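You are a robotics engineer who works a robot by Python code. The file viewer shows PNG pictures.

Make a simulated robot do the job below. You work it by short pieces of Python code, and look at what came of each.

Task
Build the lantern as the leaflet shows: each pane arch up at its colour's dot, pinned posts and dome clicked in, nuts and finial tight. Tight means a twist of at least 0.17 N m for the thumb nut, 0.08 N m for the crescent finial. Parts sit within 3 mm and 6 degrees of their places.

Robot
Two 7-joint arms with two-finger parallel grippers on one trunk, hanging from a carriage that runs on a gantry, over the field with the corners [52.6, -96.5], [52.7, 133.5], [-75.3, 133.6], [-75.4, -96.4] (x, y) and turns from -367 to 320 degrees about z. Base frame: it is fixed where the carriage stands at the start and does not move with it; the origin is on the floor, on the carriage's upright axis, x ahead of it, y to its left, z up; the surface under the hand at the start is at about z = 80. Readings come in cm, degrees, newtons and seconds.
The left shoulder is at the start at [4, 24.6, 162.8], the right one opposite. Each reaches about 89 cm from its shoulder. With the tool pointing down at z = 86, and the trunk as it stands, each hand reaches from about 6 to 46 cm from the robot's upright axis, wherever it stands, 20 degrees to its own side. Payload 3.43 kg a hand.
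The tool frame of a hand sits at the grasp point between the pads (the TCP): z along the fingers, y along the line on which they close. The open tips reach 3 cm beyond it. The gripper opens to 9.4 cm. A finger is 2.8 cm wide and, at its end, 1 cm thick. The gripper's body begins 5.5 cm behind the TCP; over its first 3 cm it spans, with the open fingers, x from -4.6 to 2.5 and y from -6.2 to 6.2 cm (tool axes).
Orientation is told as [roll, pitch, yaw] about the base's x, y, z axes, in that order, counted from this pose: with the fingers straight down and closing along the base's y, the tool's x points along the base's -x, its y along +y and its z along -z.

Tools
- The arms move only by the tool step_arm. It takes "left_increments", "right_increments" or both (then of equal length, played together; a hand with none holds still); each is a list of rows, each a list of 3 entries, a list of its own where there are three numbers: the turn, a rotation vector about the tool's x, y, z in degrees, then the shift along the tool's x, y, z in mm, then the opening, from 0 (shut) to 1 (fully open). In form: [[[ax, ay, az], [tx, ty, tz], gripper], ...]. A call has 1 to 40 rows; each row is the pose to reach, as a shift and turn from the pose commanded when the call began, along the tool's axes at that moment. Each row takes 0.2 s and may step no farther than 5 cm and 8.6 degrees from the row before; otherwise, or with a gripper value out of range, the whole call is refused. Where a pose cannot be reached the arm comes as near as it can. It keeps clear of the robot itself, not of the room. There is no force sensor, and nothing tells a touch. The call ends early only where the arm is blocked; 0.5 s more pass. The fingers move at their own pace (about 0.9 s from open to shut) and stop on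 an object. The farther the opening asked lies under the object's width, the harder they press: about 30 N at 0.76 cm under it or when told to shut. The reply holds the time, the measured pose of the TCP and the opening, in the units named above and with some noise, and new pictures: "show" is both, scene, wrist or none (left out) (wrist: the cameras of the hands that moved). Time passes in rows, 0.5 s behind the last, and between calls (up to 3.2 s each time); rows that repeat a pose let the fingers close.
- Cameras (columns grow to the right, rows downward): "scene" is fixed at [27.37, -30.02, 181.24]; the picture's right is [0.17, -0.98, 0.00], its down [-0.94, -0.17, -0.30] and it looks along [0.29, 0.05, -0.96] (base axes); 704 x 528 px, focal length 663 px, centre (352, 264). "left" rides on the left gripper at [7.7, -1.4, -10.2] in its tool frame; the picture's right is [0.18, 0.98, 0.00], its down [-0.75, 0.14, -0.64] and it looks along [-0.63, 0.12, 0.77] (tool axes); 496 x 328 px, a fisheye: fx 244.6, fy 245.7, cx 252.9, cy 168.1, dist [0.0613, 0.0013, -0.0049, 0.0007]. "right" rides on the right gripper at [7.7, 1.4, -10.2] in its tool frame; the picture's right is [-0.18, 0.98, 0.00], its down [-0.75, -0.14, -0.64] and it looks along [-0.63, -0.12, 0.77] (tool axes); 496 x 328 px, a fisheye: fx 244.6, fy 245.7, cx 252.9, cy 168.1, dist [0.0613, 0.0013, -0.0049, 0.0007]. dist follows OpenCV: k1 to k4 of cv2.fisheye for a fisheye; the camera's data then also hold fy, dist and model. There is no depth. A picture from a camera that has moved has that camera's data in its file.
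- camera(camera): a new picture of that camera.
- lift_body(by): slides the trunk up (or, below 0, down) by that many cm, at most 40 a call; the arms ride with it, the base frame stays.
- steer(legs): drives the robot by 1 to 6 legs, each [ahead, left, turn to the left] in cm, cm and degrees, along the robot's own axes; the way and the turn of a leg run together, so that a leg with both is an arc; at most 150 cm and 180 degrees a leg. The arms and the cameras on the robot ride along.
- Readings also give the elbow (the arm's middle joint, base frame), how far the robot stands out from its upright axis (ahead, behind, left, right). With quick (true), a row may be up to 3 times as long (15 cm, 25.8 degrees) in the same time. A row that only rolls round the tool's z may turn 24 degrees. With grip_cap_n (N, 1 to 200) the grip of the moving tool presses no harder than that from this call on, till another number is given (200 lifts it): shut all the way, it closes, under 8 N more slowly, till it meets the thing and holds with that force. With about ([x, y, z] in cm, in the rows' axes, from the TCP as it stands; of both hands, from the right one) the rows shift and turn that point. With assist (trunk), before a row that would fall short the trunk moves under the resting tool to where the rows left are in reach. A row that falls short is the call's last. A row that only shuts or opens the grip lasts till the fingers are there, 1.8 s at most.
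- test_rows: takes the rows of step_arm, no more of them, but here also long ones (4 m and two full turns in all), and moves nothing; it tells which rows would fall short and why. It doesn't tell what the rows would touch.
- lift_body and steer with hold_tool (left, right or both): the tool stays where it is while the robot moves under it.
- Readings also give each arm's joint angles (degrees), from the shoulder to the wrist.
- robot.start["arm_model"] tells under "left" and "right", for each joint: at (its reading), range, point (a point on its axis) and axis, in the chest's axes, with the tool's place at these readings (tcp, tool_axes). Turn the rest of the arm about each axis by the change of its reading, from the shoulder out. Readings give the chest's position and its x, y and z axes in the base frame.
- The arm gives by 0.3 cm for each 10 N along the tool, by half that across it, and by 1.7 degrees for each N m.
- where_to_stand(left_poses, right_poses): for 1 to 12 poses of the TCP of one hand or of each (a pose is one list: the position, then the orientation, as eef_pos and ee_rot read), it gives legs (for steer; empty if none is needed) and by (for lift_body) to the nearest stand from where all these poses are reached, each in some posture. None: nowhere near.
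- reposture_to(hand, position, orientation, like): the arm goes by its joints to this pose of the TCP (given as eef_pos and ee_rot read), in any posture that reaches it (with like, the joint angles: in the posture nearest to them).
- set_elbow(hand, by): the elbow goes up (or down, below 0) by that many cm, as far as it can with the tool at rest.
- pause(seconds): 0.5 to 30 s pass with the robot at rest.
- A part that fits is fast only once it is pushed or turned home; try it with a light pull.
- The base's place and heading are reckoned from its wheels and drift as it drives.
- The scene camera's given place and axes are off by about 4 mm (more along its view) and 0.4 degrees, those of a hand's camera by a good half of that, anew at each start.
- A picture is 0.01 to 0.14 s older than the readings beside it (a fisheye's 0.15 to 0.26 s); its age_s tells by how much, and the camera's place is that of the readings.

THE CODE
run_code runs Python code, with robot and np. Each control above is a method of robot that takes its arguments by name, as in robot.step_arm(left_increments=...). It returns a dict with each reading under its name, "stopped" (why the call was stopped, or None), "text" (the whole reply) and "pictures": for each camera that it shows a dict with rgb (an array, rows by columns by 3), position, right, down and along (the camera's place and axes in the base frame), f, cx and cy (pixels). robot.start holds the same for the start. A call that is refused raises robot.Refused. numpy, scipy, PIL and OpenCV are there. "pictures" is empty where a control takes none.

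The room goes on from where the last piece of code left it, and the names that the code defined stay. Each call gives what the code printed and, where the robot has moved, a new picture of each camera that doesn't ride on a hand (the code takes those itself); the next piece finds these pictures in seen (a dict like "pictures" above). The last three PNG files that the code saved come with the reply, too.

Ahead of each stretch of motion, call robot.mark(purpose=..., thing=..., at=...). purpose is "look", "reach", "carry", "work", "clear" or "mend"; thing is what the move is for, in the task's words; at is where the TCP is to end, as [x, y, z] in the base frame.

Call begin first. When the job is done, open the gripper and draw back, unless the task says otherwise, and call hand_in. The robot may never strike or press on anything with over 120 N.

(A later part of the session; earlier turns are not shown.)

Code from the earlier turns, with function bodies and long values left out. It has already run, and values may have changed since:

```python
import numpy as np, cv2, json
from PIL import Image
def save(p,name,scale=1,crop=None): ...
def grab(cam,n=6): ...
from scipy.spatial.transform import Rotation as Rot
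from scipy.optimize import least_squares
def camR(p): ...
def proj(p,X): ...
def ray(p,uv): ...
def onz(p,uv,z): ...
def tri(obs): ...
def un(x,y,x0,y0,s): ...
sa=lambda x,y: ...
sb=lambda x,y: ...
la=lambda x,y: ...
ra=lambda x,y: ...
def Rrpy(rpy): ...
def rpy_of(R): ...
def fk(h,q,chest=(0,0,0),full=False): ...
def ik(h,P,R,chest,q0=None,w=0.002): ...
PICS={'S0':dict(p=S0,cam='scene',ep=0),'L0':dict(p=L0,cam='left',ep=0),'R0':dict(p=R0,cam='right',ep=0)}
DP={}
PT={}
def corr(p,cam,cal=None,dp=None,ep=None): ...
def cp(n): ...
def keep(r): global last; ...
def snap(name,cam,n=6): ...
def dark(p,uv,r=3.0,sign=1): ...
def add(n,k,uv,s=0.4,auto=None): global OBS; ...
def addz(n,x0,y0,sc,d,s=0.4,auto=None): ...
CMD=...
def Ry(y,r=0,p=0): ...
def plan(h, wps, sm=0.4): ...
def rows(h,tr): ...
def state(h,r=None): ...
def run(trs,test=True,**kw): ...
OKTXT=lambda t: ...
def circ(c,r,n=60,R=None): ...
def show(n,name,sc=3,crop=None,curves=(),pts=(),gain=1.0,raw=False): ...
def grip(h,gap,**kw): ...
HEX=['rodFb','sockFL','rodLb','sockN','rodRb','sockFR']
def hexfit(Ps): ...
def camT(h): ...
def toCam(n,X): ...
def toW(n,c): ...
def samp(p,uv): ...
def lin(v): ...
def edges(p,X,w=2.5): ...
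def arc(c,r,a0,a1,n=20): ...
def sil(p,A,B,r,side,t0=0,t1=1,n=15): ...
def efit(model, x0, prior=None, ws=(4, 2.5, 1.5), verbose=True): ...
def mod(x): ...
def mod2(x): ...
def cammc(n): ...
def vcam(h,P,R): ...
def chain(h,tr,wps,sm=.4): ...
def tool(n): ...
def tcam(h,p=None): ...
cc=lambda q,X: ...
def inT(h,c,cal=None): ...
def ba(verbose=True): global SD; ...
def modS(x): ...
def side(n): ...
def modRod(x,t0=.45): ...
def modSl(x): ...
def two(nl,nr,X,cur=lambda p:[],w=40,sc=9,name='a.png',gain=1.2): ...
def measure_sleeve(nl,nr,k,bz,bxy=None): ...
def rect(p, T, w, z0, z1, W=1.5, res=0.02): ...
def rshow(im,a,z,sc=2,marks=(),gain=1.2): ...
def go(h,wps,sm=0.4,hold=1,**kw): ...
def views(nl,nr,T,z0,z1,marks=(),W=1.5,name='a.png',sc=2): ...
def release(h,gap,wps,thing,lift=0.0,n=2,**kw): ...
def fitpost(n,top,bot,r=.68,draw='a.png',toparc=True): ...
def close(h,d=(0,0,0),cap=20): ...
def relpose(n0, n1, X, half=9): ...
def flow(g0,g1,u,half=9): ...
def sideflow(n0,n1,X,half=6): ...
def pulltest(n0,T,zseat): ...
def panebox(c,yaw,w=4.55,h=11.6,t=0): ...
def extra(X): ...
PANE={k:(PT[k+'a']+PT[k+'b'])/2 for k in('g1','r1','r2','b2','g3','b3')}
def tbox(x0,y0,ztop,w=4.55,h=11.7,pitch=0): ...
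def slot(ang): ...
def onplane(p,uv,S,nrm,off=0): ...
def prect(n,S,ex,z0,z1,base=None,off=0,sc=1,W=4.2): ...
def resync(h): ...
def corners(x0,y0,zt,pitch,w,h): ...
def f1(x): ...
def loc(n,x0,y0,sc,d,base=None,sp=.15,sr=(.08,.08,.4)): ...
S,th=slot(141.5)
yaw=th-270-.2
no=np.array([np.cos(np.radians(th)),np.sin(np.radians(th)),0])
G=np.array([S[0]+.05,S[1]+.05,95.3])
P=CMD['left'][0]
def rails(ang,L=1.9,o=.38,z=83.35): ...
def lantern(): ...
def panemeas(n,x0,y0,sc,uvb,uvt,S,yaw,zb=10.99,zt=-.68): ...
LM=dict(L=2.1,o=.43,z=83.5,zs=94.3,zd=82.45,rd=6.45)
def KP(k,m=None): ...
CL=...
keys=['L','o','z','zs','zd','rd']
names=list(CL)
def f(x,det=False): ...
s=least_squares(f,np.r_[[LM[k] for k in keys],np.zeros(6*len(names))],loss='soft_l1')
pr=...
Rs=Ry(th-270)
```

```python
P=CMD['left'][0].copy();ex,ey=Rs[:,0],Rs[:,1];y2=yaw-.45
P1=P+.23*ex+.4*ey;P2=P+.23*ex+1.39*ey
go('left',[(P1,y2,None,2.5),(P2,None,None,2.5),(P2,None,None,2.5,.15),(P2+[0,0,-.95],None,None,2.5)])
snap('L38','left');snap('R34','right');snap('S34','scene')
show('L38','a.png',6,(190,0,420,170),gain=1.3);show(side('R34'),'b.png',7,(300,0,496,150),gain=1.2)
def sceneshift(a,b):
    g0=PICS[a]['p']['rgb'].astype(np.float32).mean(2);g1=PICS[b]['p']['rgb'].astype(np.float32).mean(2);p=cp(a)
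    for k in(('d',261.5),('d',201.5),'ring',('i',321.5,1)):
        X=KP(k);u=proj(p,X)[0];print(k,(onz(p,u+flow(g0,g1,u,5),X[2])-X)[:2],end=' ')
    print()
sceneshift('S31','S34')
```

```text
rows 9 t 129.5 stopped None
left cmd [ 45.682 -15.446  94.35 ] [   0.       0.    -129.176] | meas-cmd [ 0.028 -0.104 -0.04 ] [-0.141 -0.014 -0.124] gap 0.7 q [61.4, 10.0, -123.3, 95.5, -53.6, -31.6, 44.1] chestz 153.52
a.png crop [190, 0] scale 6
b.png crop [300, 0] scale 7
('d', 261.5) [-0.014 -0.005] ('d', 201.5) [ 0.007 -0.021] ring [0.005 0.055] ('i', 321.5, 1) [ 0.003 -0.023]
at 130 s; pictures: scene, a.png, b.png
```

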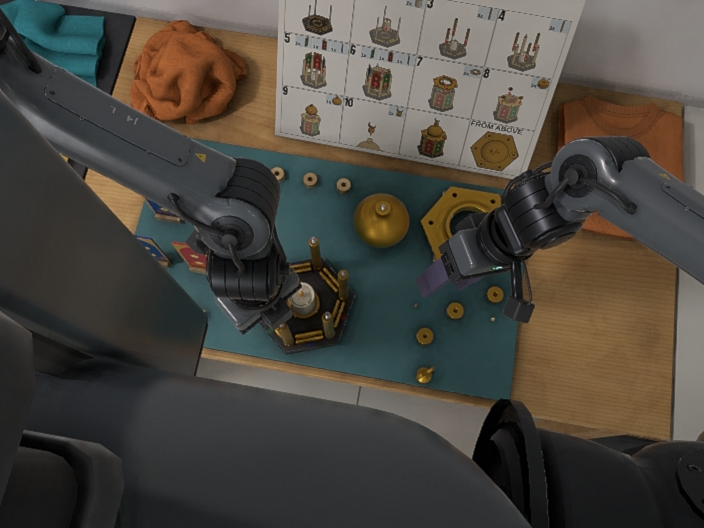

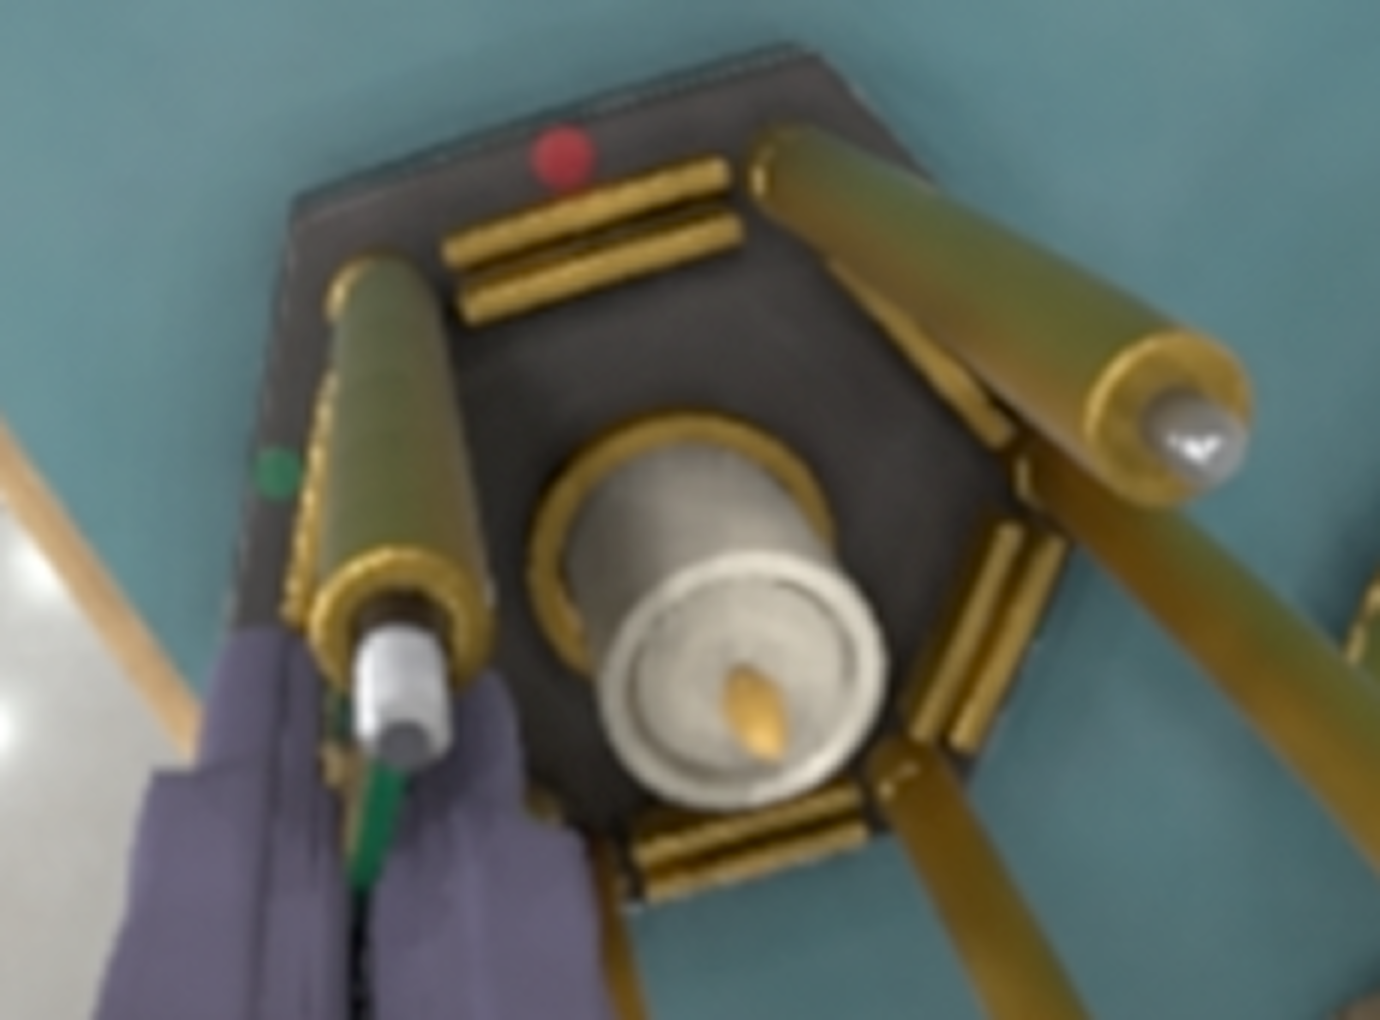

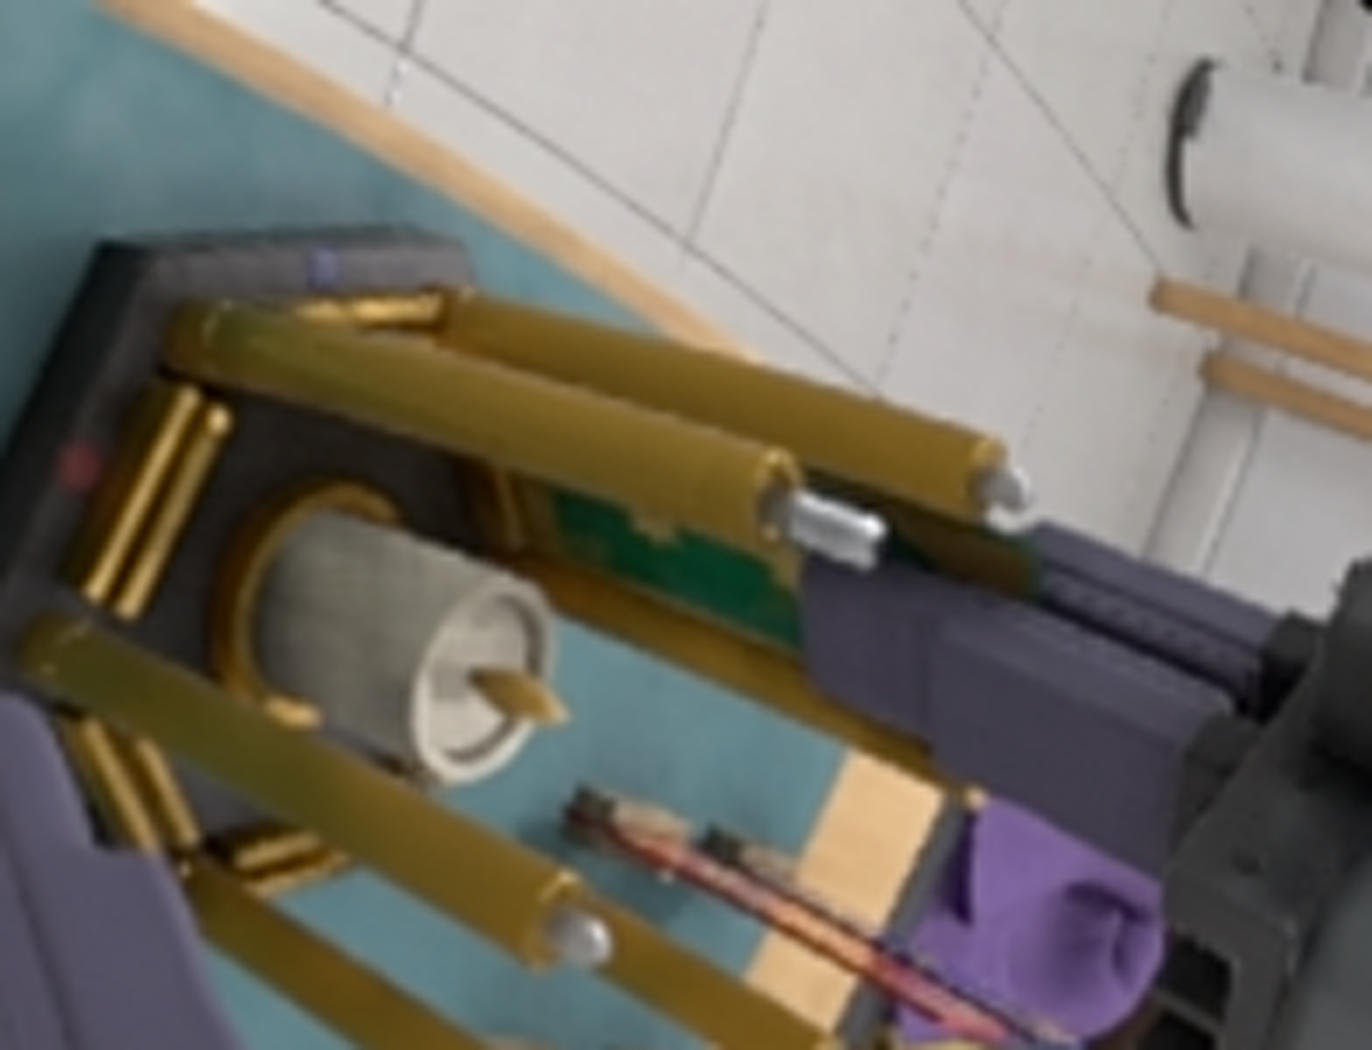

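```python
P=CMD['left'][0].copy()
go('left',[((P[0],P[1],93.72),None,None,2.5)])
snap('L39','left');snap('R35','right');print(cammc('L38'),cammc('L39'))
print(relpose('L38','L39',[KP('tL'),KP('tFL'),KP(('d',81.5)),KP(('o',81.5,-1)),KP(('i',321.5,1)),PT['ring']+[0,0,5.5]]))
show('L39','a.png',5,(190,0,420,170),gain=1.3)
Image.fromarray(np.hstack([prect(n,S,Rs[:,0],81,97,pr,.13,sc=1) for n in('R34','R35')])).save('b.png')
```

```text
rows 5 t 130.6 stopped None
left cmd [ 45.682 -15.446  93.72 ] [   0.       0.    -129.176] | meas-cmd [-0.022 -0.034 -0.11 ] [-0.204 -0.091 -0.224] gap 0.7 q [60.7, 9.7, -123.7, 94.3, -52.6, -31.6, 43.2] chestz 153.52
[  7.549  -1.368 -10.12 ] [  7.498  -1.288 -10.02 ]
(array([-0.013,  0.003, -0.744,  0.022,  0.054,  0.019]), np.float64(0.30591467350444645))
a.png crop [190, 0] scale 5
at 131 s; pictures: scene, a.png, b.png
```

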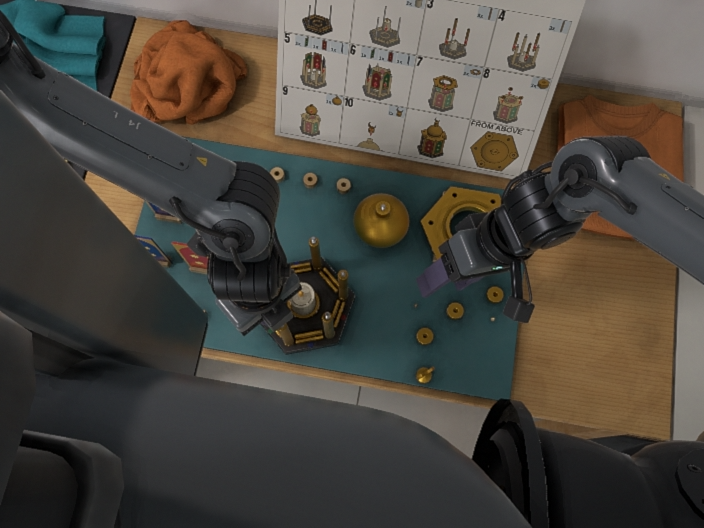

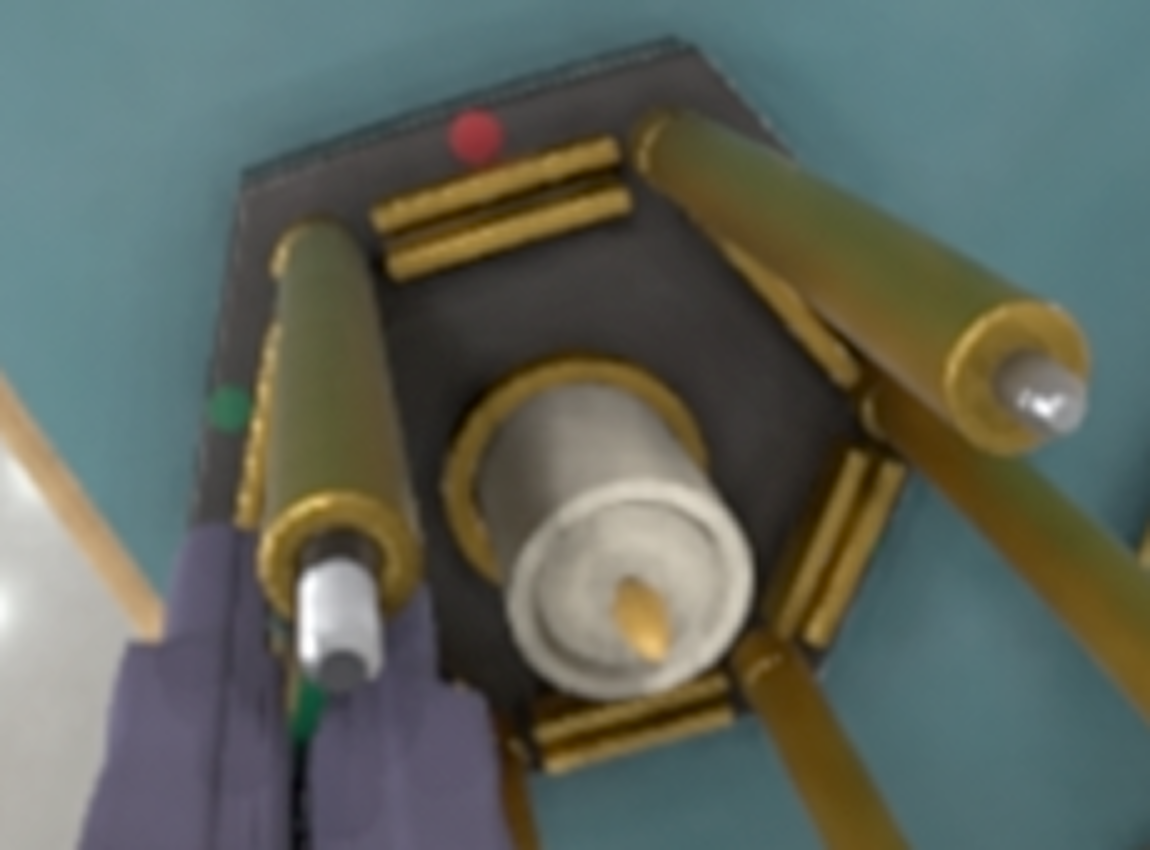

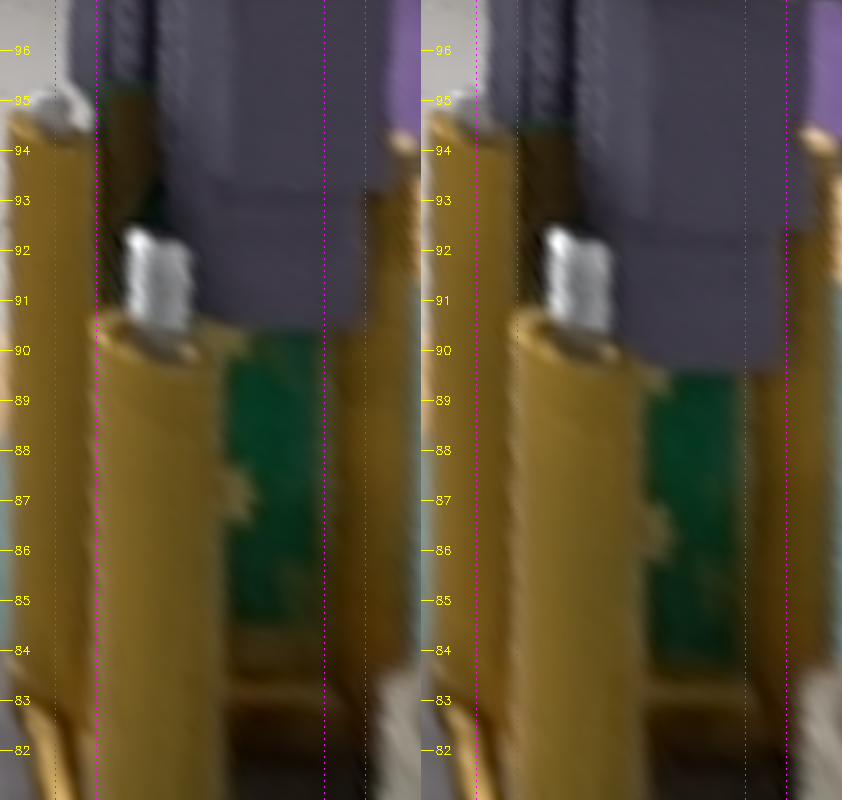

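```python
def setrelease(thing,dz,gap=1.7,up=6.5):
    P,R,g=CMD['left'];P1=P+[0,0,dz];robot.mark(purpose='clear',thing=thing,at=(P1+[0,0,up]).tolist())
    tr=([(P1,R,0)]*2 if dz else [])+[(P1,R,gap)]*2
    run({'left':chain('left',tr,[(P1+[0,0,up],None,None,14)])})
def reachpane(k,thing,n,via=None):
    s=PANE[k];G=np.array([s[0]-.03,s[1]+.1,92.0]);robot.mark(purpose='reach',thing=thing,at=G.tolist())
    P=CMD['left'][0];m=(P+G)/2
    go('left',[((m[0],m[1],100.5),None if via is None else via,None,20),((G[0],G[1],98.5),-90,2.0,16),(G+[0,0,1.2],None,None,11),(G,None,None,5)])
    snap(n,'left');show(tcam('left',PICS[n]['p']),'a.png',6,(190,20,320,215),[tbox(0,0,-.68,h=11.65)],gain=1.3)
setrelease('green pane',-.2)
snap('R36','right');Image.fromarray(prect('R36',S,Rs[:,0],81,97,pr,.13,sc=1.5)).save('b.png')
reachpane('r2','red pane','L40',-108)
```

```text
rows 9 t 133.2 stopped None
left cmd [ 45.682 -15.446 100.02 ] [   0.       0.    -129.176] | meas-cmd [-0.082  0.046 -0.1  ] [-0.204 -0.092 -0.124] gap 1.66 q [66.4, 11.7, -119.8, 105.5, -61.7, -31.3, 52.5] chestz 153.54
rows 12 t 135.9 stopped None
left cmd [52.704 -2.393 92.   ] [  0.   0. -90.] | meas-cmd [ 0.166 -0.067 -0.16 ] [-0.299  0.301 -0.401] gap 1.97 q [60.9, 30.1, -120.0, 92.0, -44.9, -25.9, 57.4] chestz 153.54
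a.png crop [190, 20] scale 6
at 136 s; pictures: scene, b.png, a.png
```

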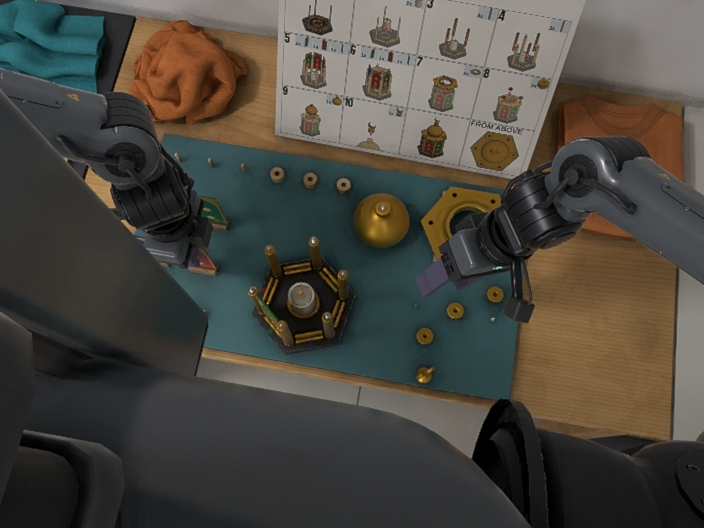

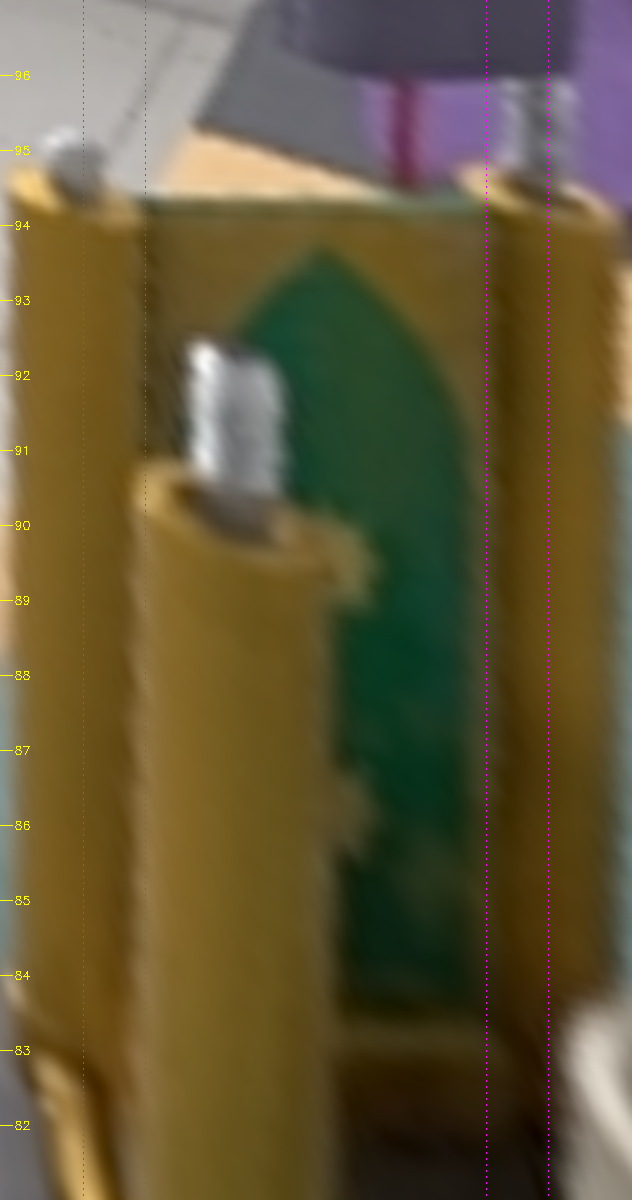

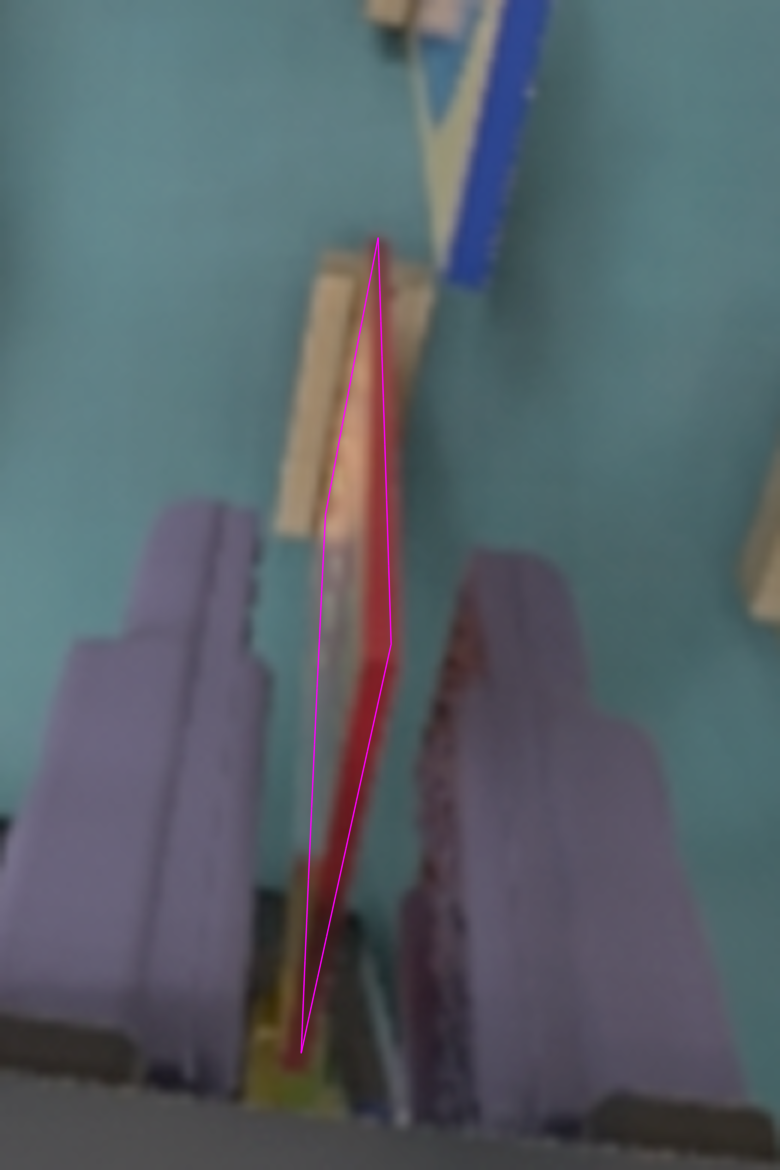

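```python
close('left',(-.06,-.03,0),cap=20)
assert .5<last['left_finger_gap']<.8
S,th=slot(81.5);ys=th-90;yaw=ys-.55;no=np.array([np.cos(np.radians(th)),np.sin(np.radians(th)),0]);Rs=Ry(ys)
G=np.array([S[0]+.15,S[1]+.1,95.3]);robot.mark(purpose='carry',thing='red pane',at=[G[0],G[1],93.55])
P=CMD['left'][0]
go('left',[(P+[0,0,3.5],None,None,9),(G+4.5*no+[0,0,.8],yaw-8,None,14),(G+2.2*no,yaw,None,8),(G+1.3*no,None,None,4)])
snap('L41','left');snap('R37','right')
show('L41','a.png',6,(60,0,300,170),gain=1.3);show(side('R37'),'b.png',7,(300,20,496,170),gain=1.2)
```

```text
rows 2 t 136.9 stopped None
left cmd [52.644 -2.423 92.   ] [  0.   0. -90.] | meas-cmd [ 0.166 -0.057 -0.13 ] [-0.299  0.301 -0.301] gap 0.68 q [60.8, 30.2, -120.0, 92.2, -44.9, -26.1, 57.5] chestz 153.54
rows 17 t 140.4 stopped None
left cmd [ 50.759 -12.268  95.3  ] [ 0.     0.    -9.076] | meas-cmd [-0.009  0.118 -0.31 ] [-0.411 -0.035 -0.124] gap 0.68 q [49.0, 22.6, -99.2, 92.6, -63.6, -38.3, 144.3] chestz 153.45
a.png crop [60, 0] scale 6
b.png crop [300, 20] scale 7
at 140 s; pictures: scene, a.png, b.png
```

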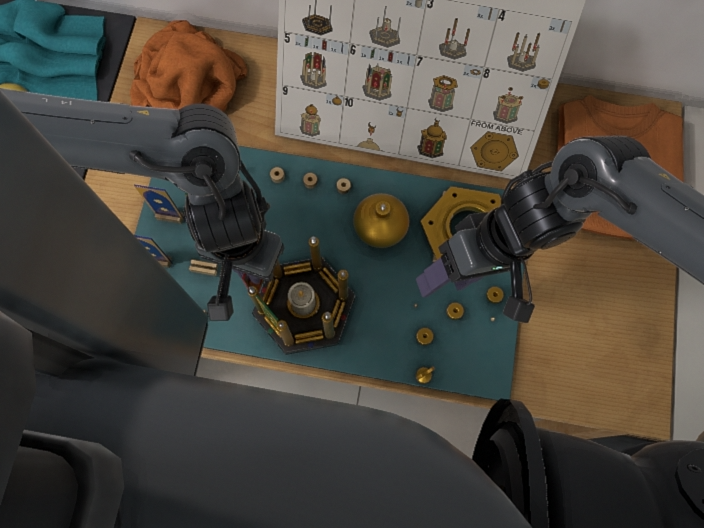

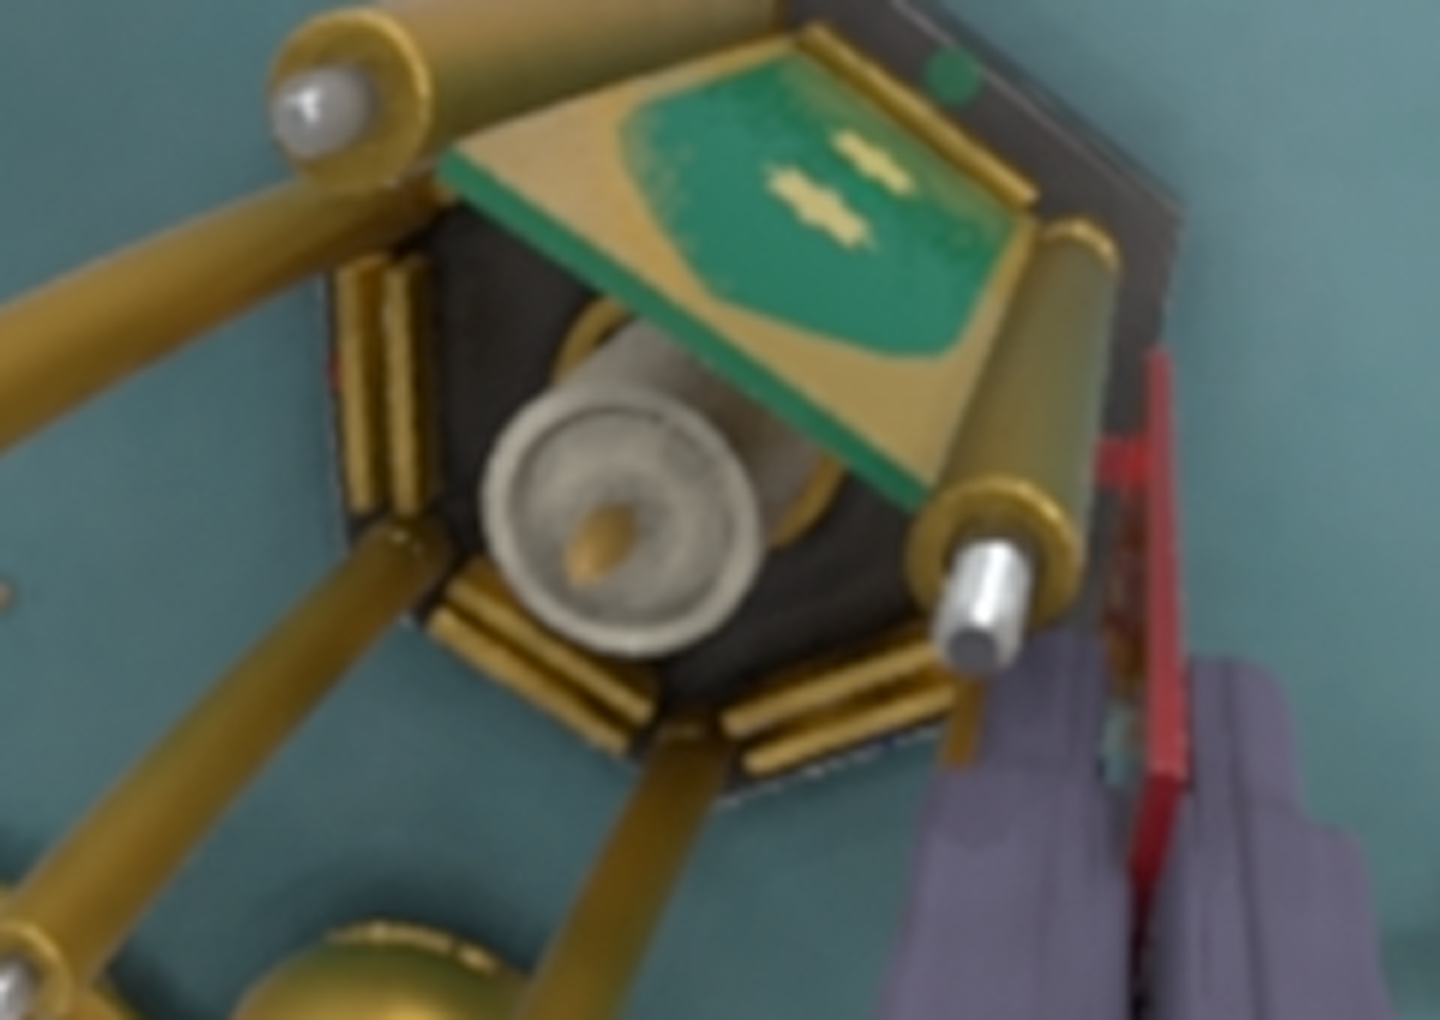

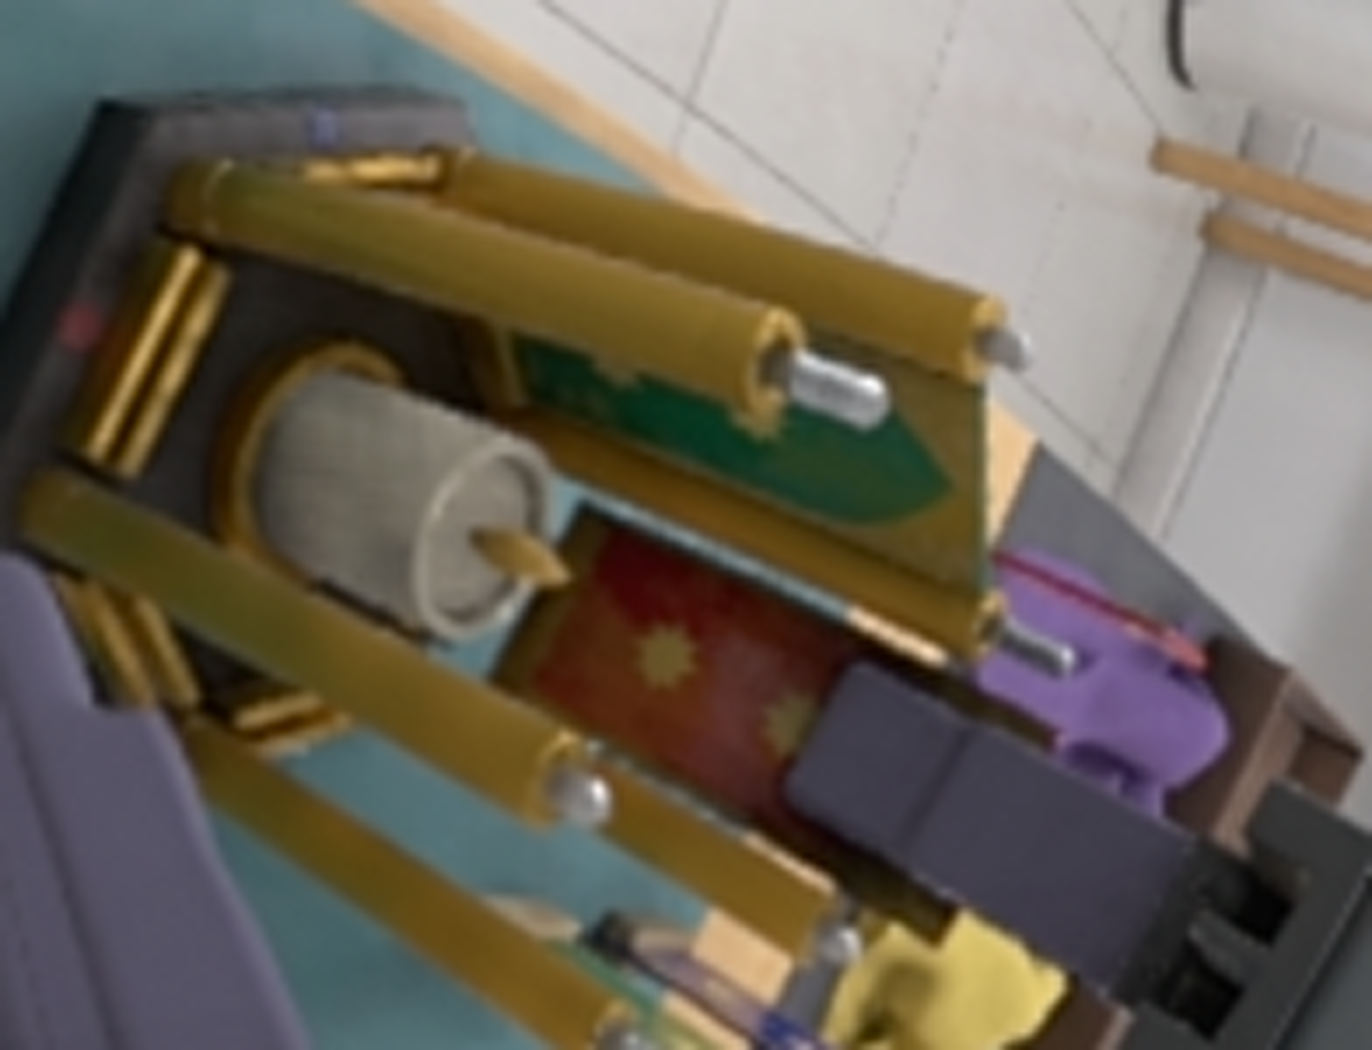

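```python
loc('L41',60,0,6,{'tL':(995,558),'tN':(350,98),('d',141.5):(952,77),('o',141.5,1):(808,32),('o',141.5,-1):(1036,198),('o',261.5,-1):(350,265),('o',261.5,1):(364,510),('i',261.5,-1):(397,265),('i',261.5,1):(407,513),('o',321.5,-1):(435,617),('o',321.5,1):(626,750),('i',321.5,1):(648,717),('i',21.5,-1):(726,724),('o',21.5,-1):(750,768)})
m=panemeas('L41',60,0,6,(1158,349),(1163,772),S,ys,zb=10.9,zt=-.78)
pr=loc('R37',300,20,7,{'tN':(985,339),'tR':(772,361),'tL':(985,629),'tFR':(556,779),('d',201.5):(325,126),('d',261.5):(78,325),('o',261.5,-1):(191,248),('o',261.5,1):(92,460),('i',261.5,-1):(222,265),('i',261.5,1):(128,477)},base=side('R37'))
Image.fromarray(prect('R37',S,Rs[:,0],82,97,pr,m[0,1]-.13,sc=1.5)).save('a.png')
```

```text
L41 dp [-0.044  0.141 -0.085 -0.099  0.196  0.844] res {'tL': [0.3, -0.0], 'tN': [0.1, 0.2], ('d', 141.5): [0.6, -0.3], ('o', 141.5, 1): [-1.1, -0.5], ('o', 141.5, -1): [-0.6, 1.4], ('o', 261.5, -1): [-0.3, 0.0], ('o', 261.5, 1): [-0.2, -0.2], ('i', 261.5, -1): [-0.1, 0.5], ('i', 261.5, 1): [0.2, -0.0], ('o', 321.5, -1): [-0.7, 0.4], ('o', 321.5, 1): [0.2, -0.4], ('i', 321.5, 1): [0.2, -0.4], ('i', 21.5, -1): [0.2, 0.2], ('o', 21.5, -1): [-0.1, -0.6]}
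corner in tool [ 2.416 -0.02  10.9  ]  along-err 0.072 normal 1.415 z 83.99
corner in tool [ 2.249 -0.054 -0.78 ]  along-err -0.091 normal 1.518 z 95.67
tool rpy vs slot [ 0.664 -0.023 -0.17 ] tool pos [ -0.059   1.569 -11.427]
R37 dp [ 0.252  0.177 -0.115  0.009  0.014  0.588] res {'tN': [-0.3, -0.2], 'tR': [-0.2, 0.7], 'tL': [0.2, -0.6], 'tFR': [-0.1, 0.4], ('d', 201.5): [0.1, -0.0], ('d', 261.5): [0.6, 0.1], ('o', 261.5, -1): [0.2, -0.3], ('o', 261.5, 1): [-0.0, -0.1], ('i', 261.5, -1): [0.2, 0.1], ('i', 261.5, 1): [-0.6, -0.2]}
at 140 s; pictures: a.png
```

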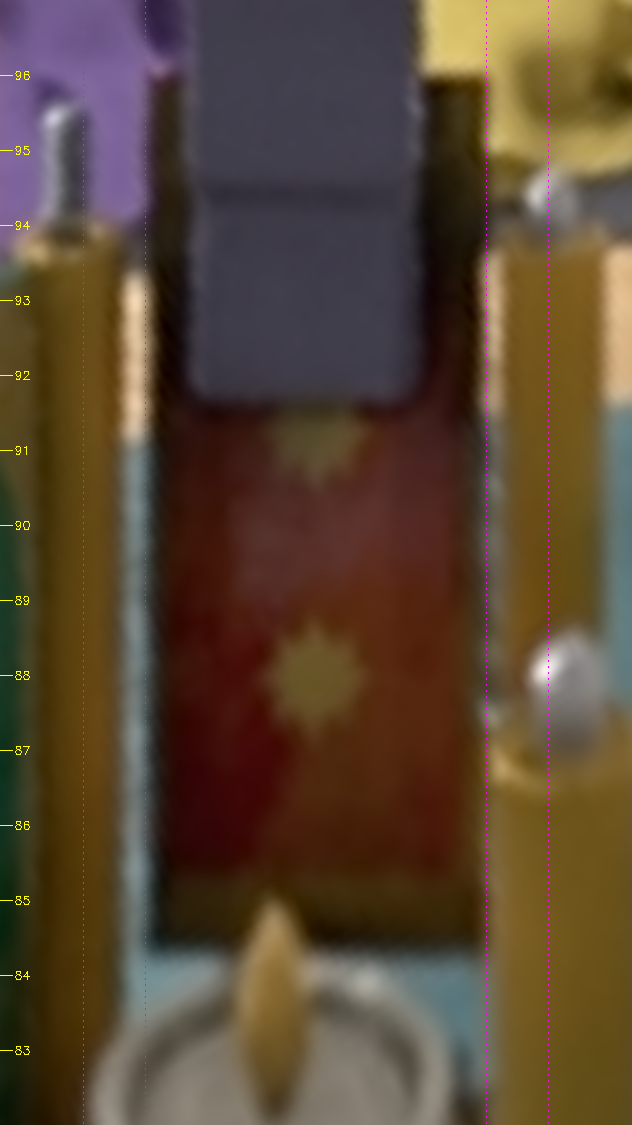

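```python
def slotin(da,dn,dyaw=0,zend=93.65):
    P,R,g=CMD['left'];ex,ey=Rs[:,0],Rs[:,1];R2=Rot.from_euler('z',dyaw,degrees=True).as_matrix()@R
    P1=P+da*ex+.3*dn*ey;P2=P+da*ex+dn*ey
    go('left',[(P1,R2,None,2.5),(P2,None,None,2.5),(P2,None,None,2.5,.15),((P2[0],P2[1],zend),None,None,2.5)])
slotin(-.09,-1.40,-.15)
snap('L42','left');snap('R38','right');print(cammc('L42'))
show('L42','a.png',5,(60,0,300,170),gain=1.3);Image.fromarray(prect('R38',S,Rs[:,0],82,97,pr,-.13,sc=1)).save('b.png')
```

```text
rows 10 t 142.5 stopped None
left cmd [ 50.641 -13.666  93.65 ] [ 0.     0.    -9.226] | meas-cmd [-0.091  0.006 -0.09 ] [-0.411 -0.034 -0.174] gap 0.68 q [47.6, 19.8, -99.6, 88.5, -61.6, -38.5, 142.4] chestz 153.45
[  7.711  -1.429 -10.15 ]
a.png crop [60, 0] scale 5
at 143 s; pictures: scene, a.png, b.png
```

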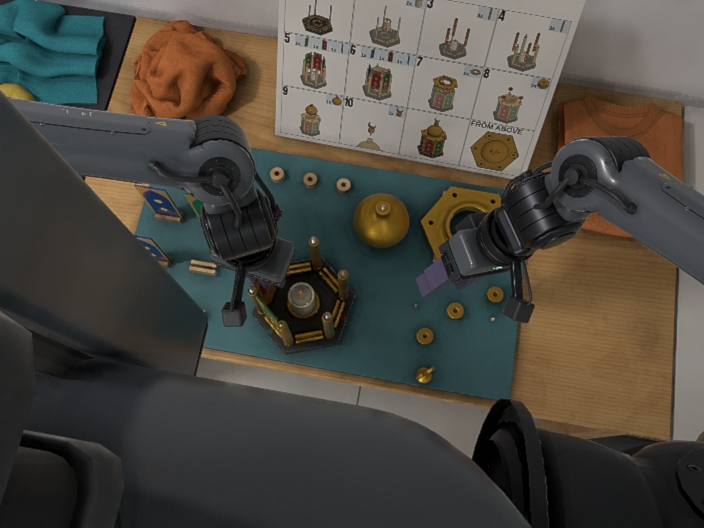

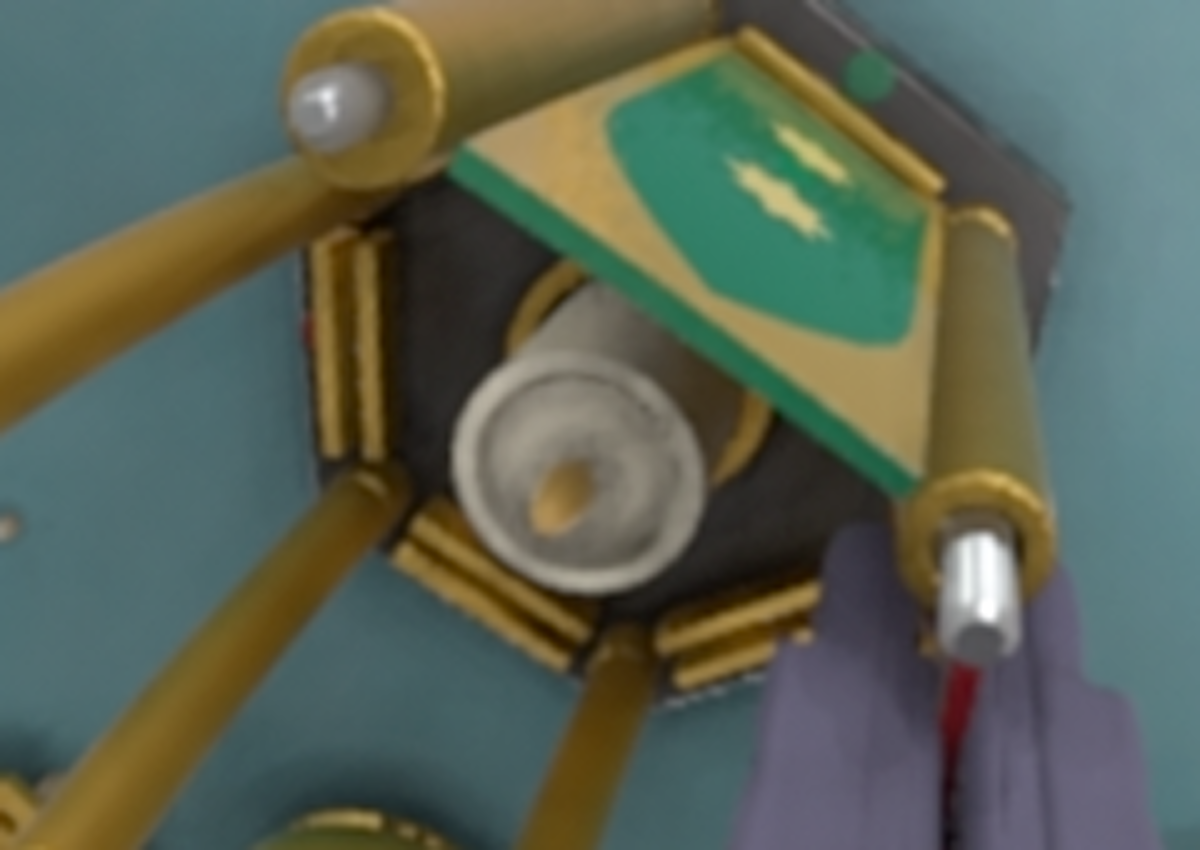

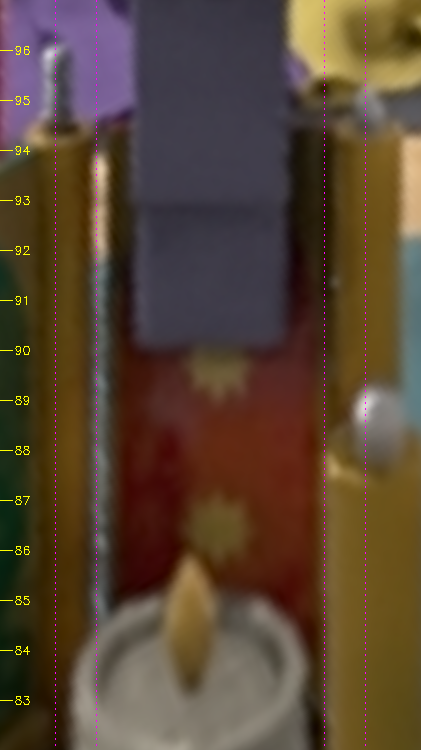

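```python
setrelease('red pane',-.15)
snap('R39','right');Image.fromarray(prect('R39',S,Rs[:,0],81,97,pr,-.13,sc=1)).save('b.png')
reachpane('b2','blue pane','L43',-60)
```

```text
rows 9 t 145.0 stopped None
left cmd [ 50.641 -13.666 100.   ] [ 0.     0.    -9.226] | meas-cmd [-0.051 -0.124 -0.29 ] [-0.411 -0.034 -0.174] gap 1.67 q [51.6, 21.5, -96.2, 98.6, -73.2, -38.1, 153.6] chestz 153.5
rows 17 t 148.5 stopped None
left cmd [52.66   5.127 92.   ] [  0.   0. -90.] | meas-cmd [ 0.08   0.043 -0.2  ] [-0.199  0.201 -0.3  ] gap 1.96 q [57.3, 42.3, -115.1, 93.7, -42.7, -26.0, 45.1] chestz 153.5
a.png crop [190, 20] scale 6
at 149 s; pictures: scene, b.png, a.png
```

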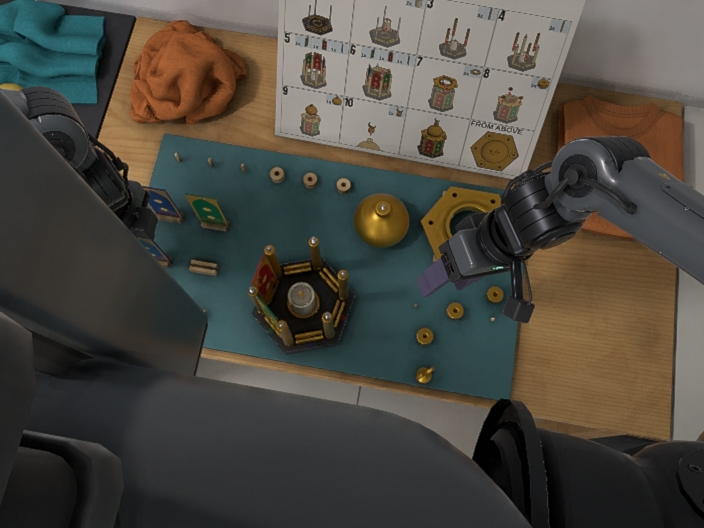

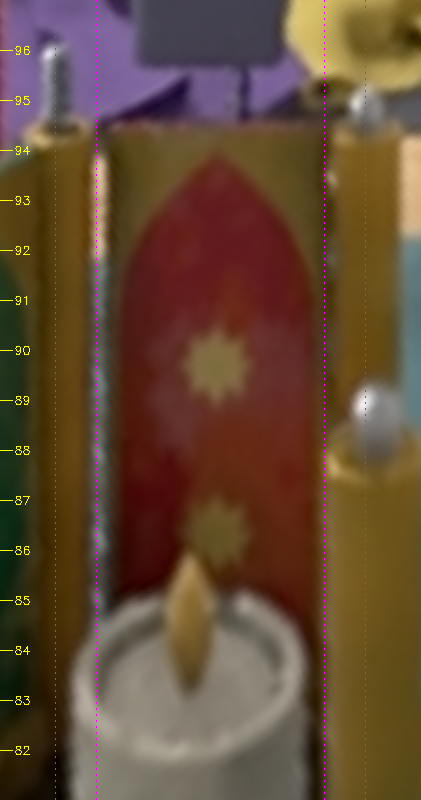

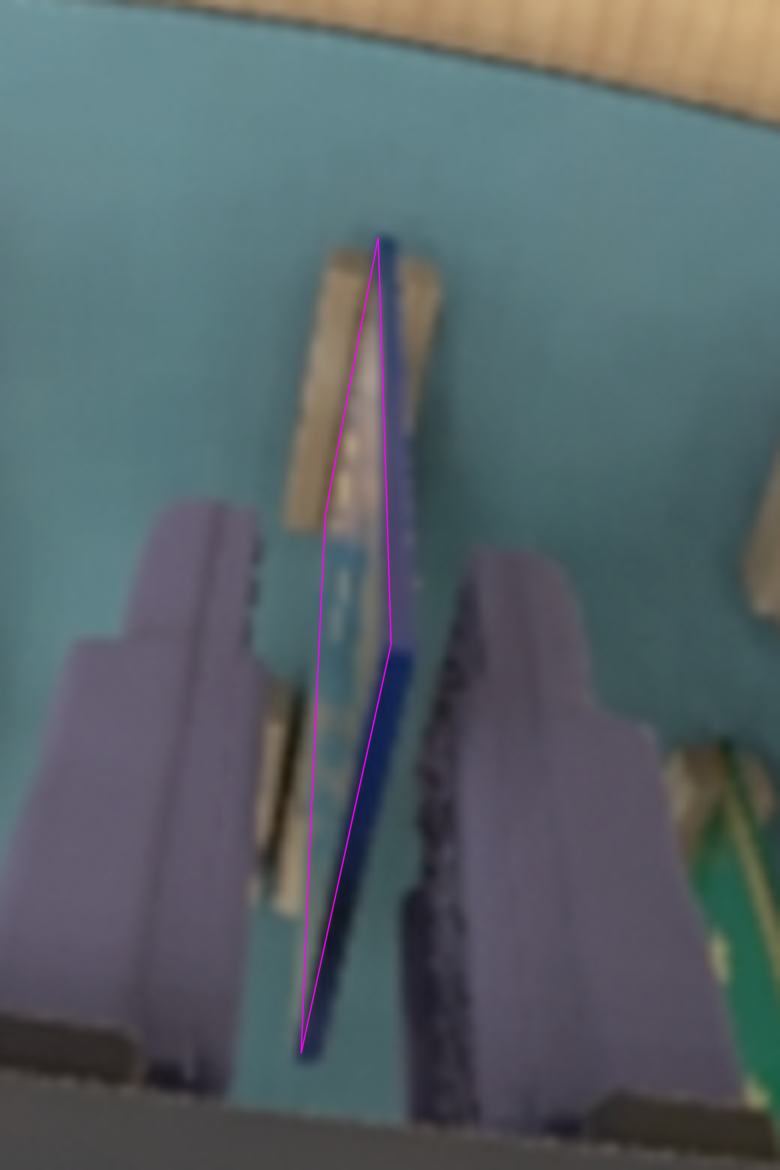

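```python
close('left',(.08,0,0),cap=20)
assert .5<last['left_finger_gap']<.8
S,th=slot(21.5);ys=th-90;yaw=ys-.55;no=np.array([np.cos(np.radians(th)),np.sin(np.radians(th)),0]);Rs=Ry(ys)
G=np.array([S[0]+.1,S[1]+.05,95.3]);robot.mark(purpose='carry',thing='blue pane',at=[G[0],G[1],93.55])
P=CMD['left'][0]
go('left',[(P+[0,0,3.8],None,None,9),((54.5,-6.5,96.2),-83,None,16),(G+3.8*no+[0,.5,.5],yaw,None,14),(G+2.2*no,yaw,None,8),(G+1.3*no,None,None,4)])
snap('L44','left');snap('R40','right')
show('L44','a.png',6,(60,0,300,170),gain=1.3);show(side('R40'),'b.png',7,(300,20,496,200),gain=1.2)
```

```text
rows 2 t 149.6 stopped None
left cmd [52.74   5.127 92.   ] [  0.   0. -90.] | meas-cmd [-0.03  -0.067 -0.3  ] [-0.199  0.201 -0.3  ] gap 0.65 q [57.3, 42.2, -115.1, 93.5, -42.7, -25.9, 45.0] chestz 153.5
rows 15 t 152.9 stopped None
left cmd [ 55.928 -16.473  95.3  ] [  0.      0.    -69.076] | meas-cmd [-0.098  0.003 -0.05 ] [-0.258  0.116 -0.424] gap 0.65 q [55.3, 12.8, -103.0, 80.4, -62.8, -29.5, 84.6] chestz 153.46
a.png crop [60, 0] scale 6
b.png crop [300, 20] scale 7
at 153 s; pictures: scene, a.png, b.png
```

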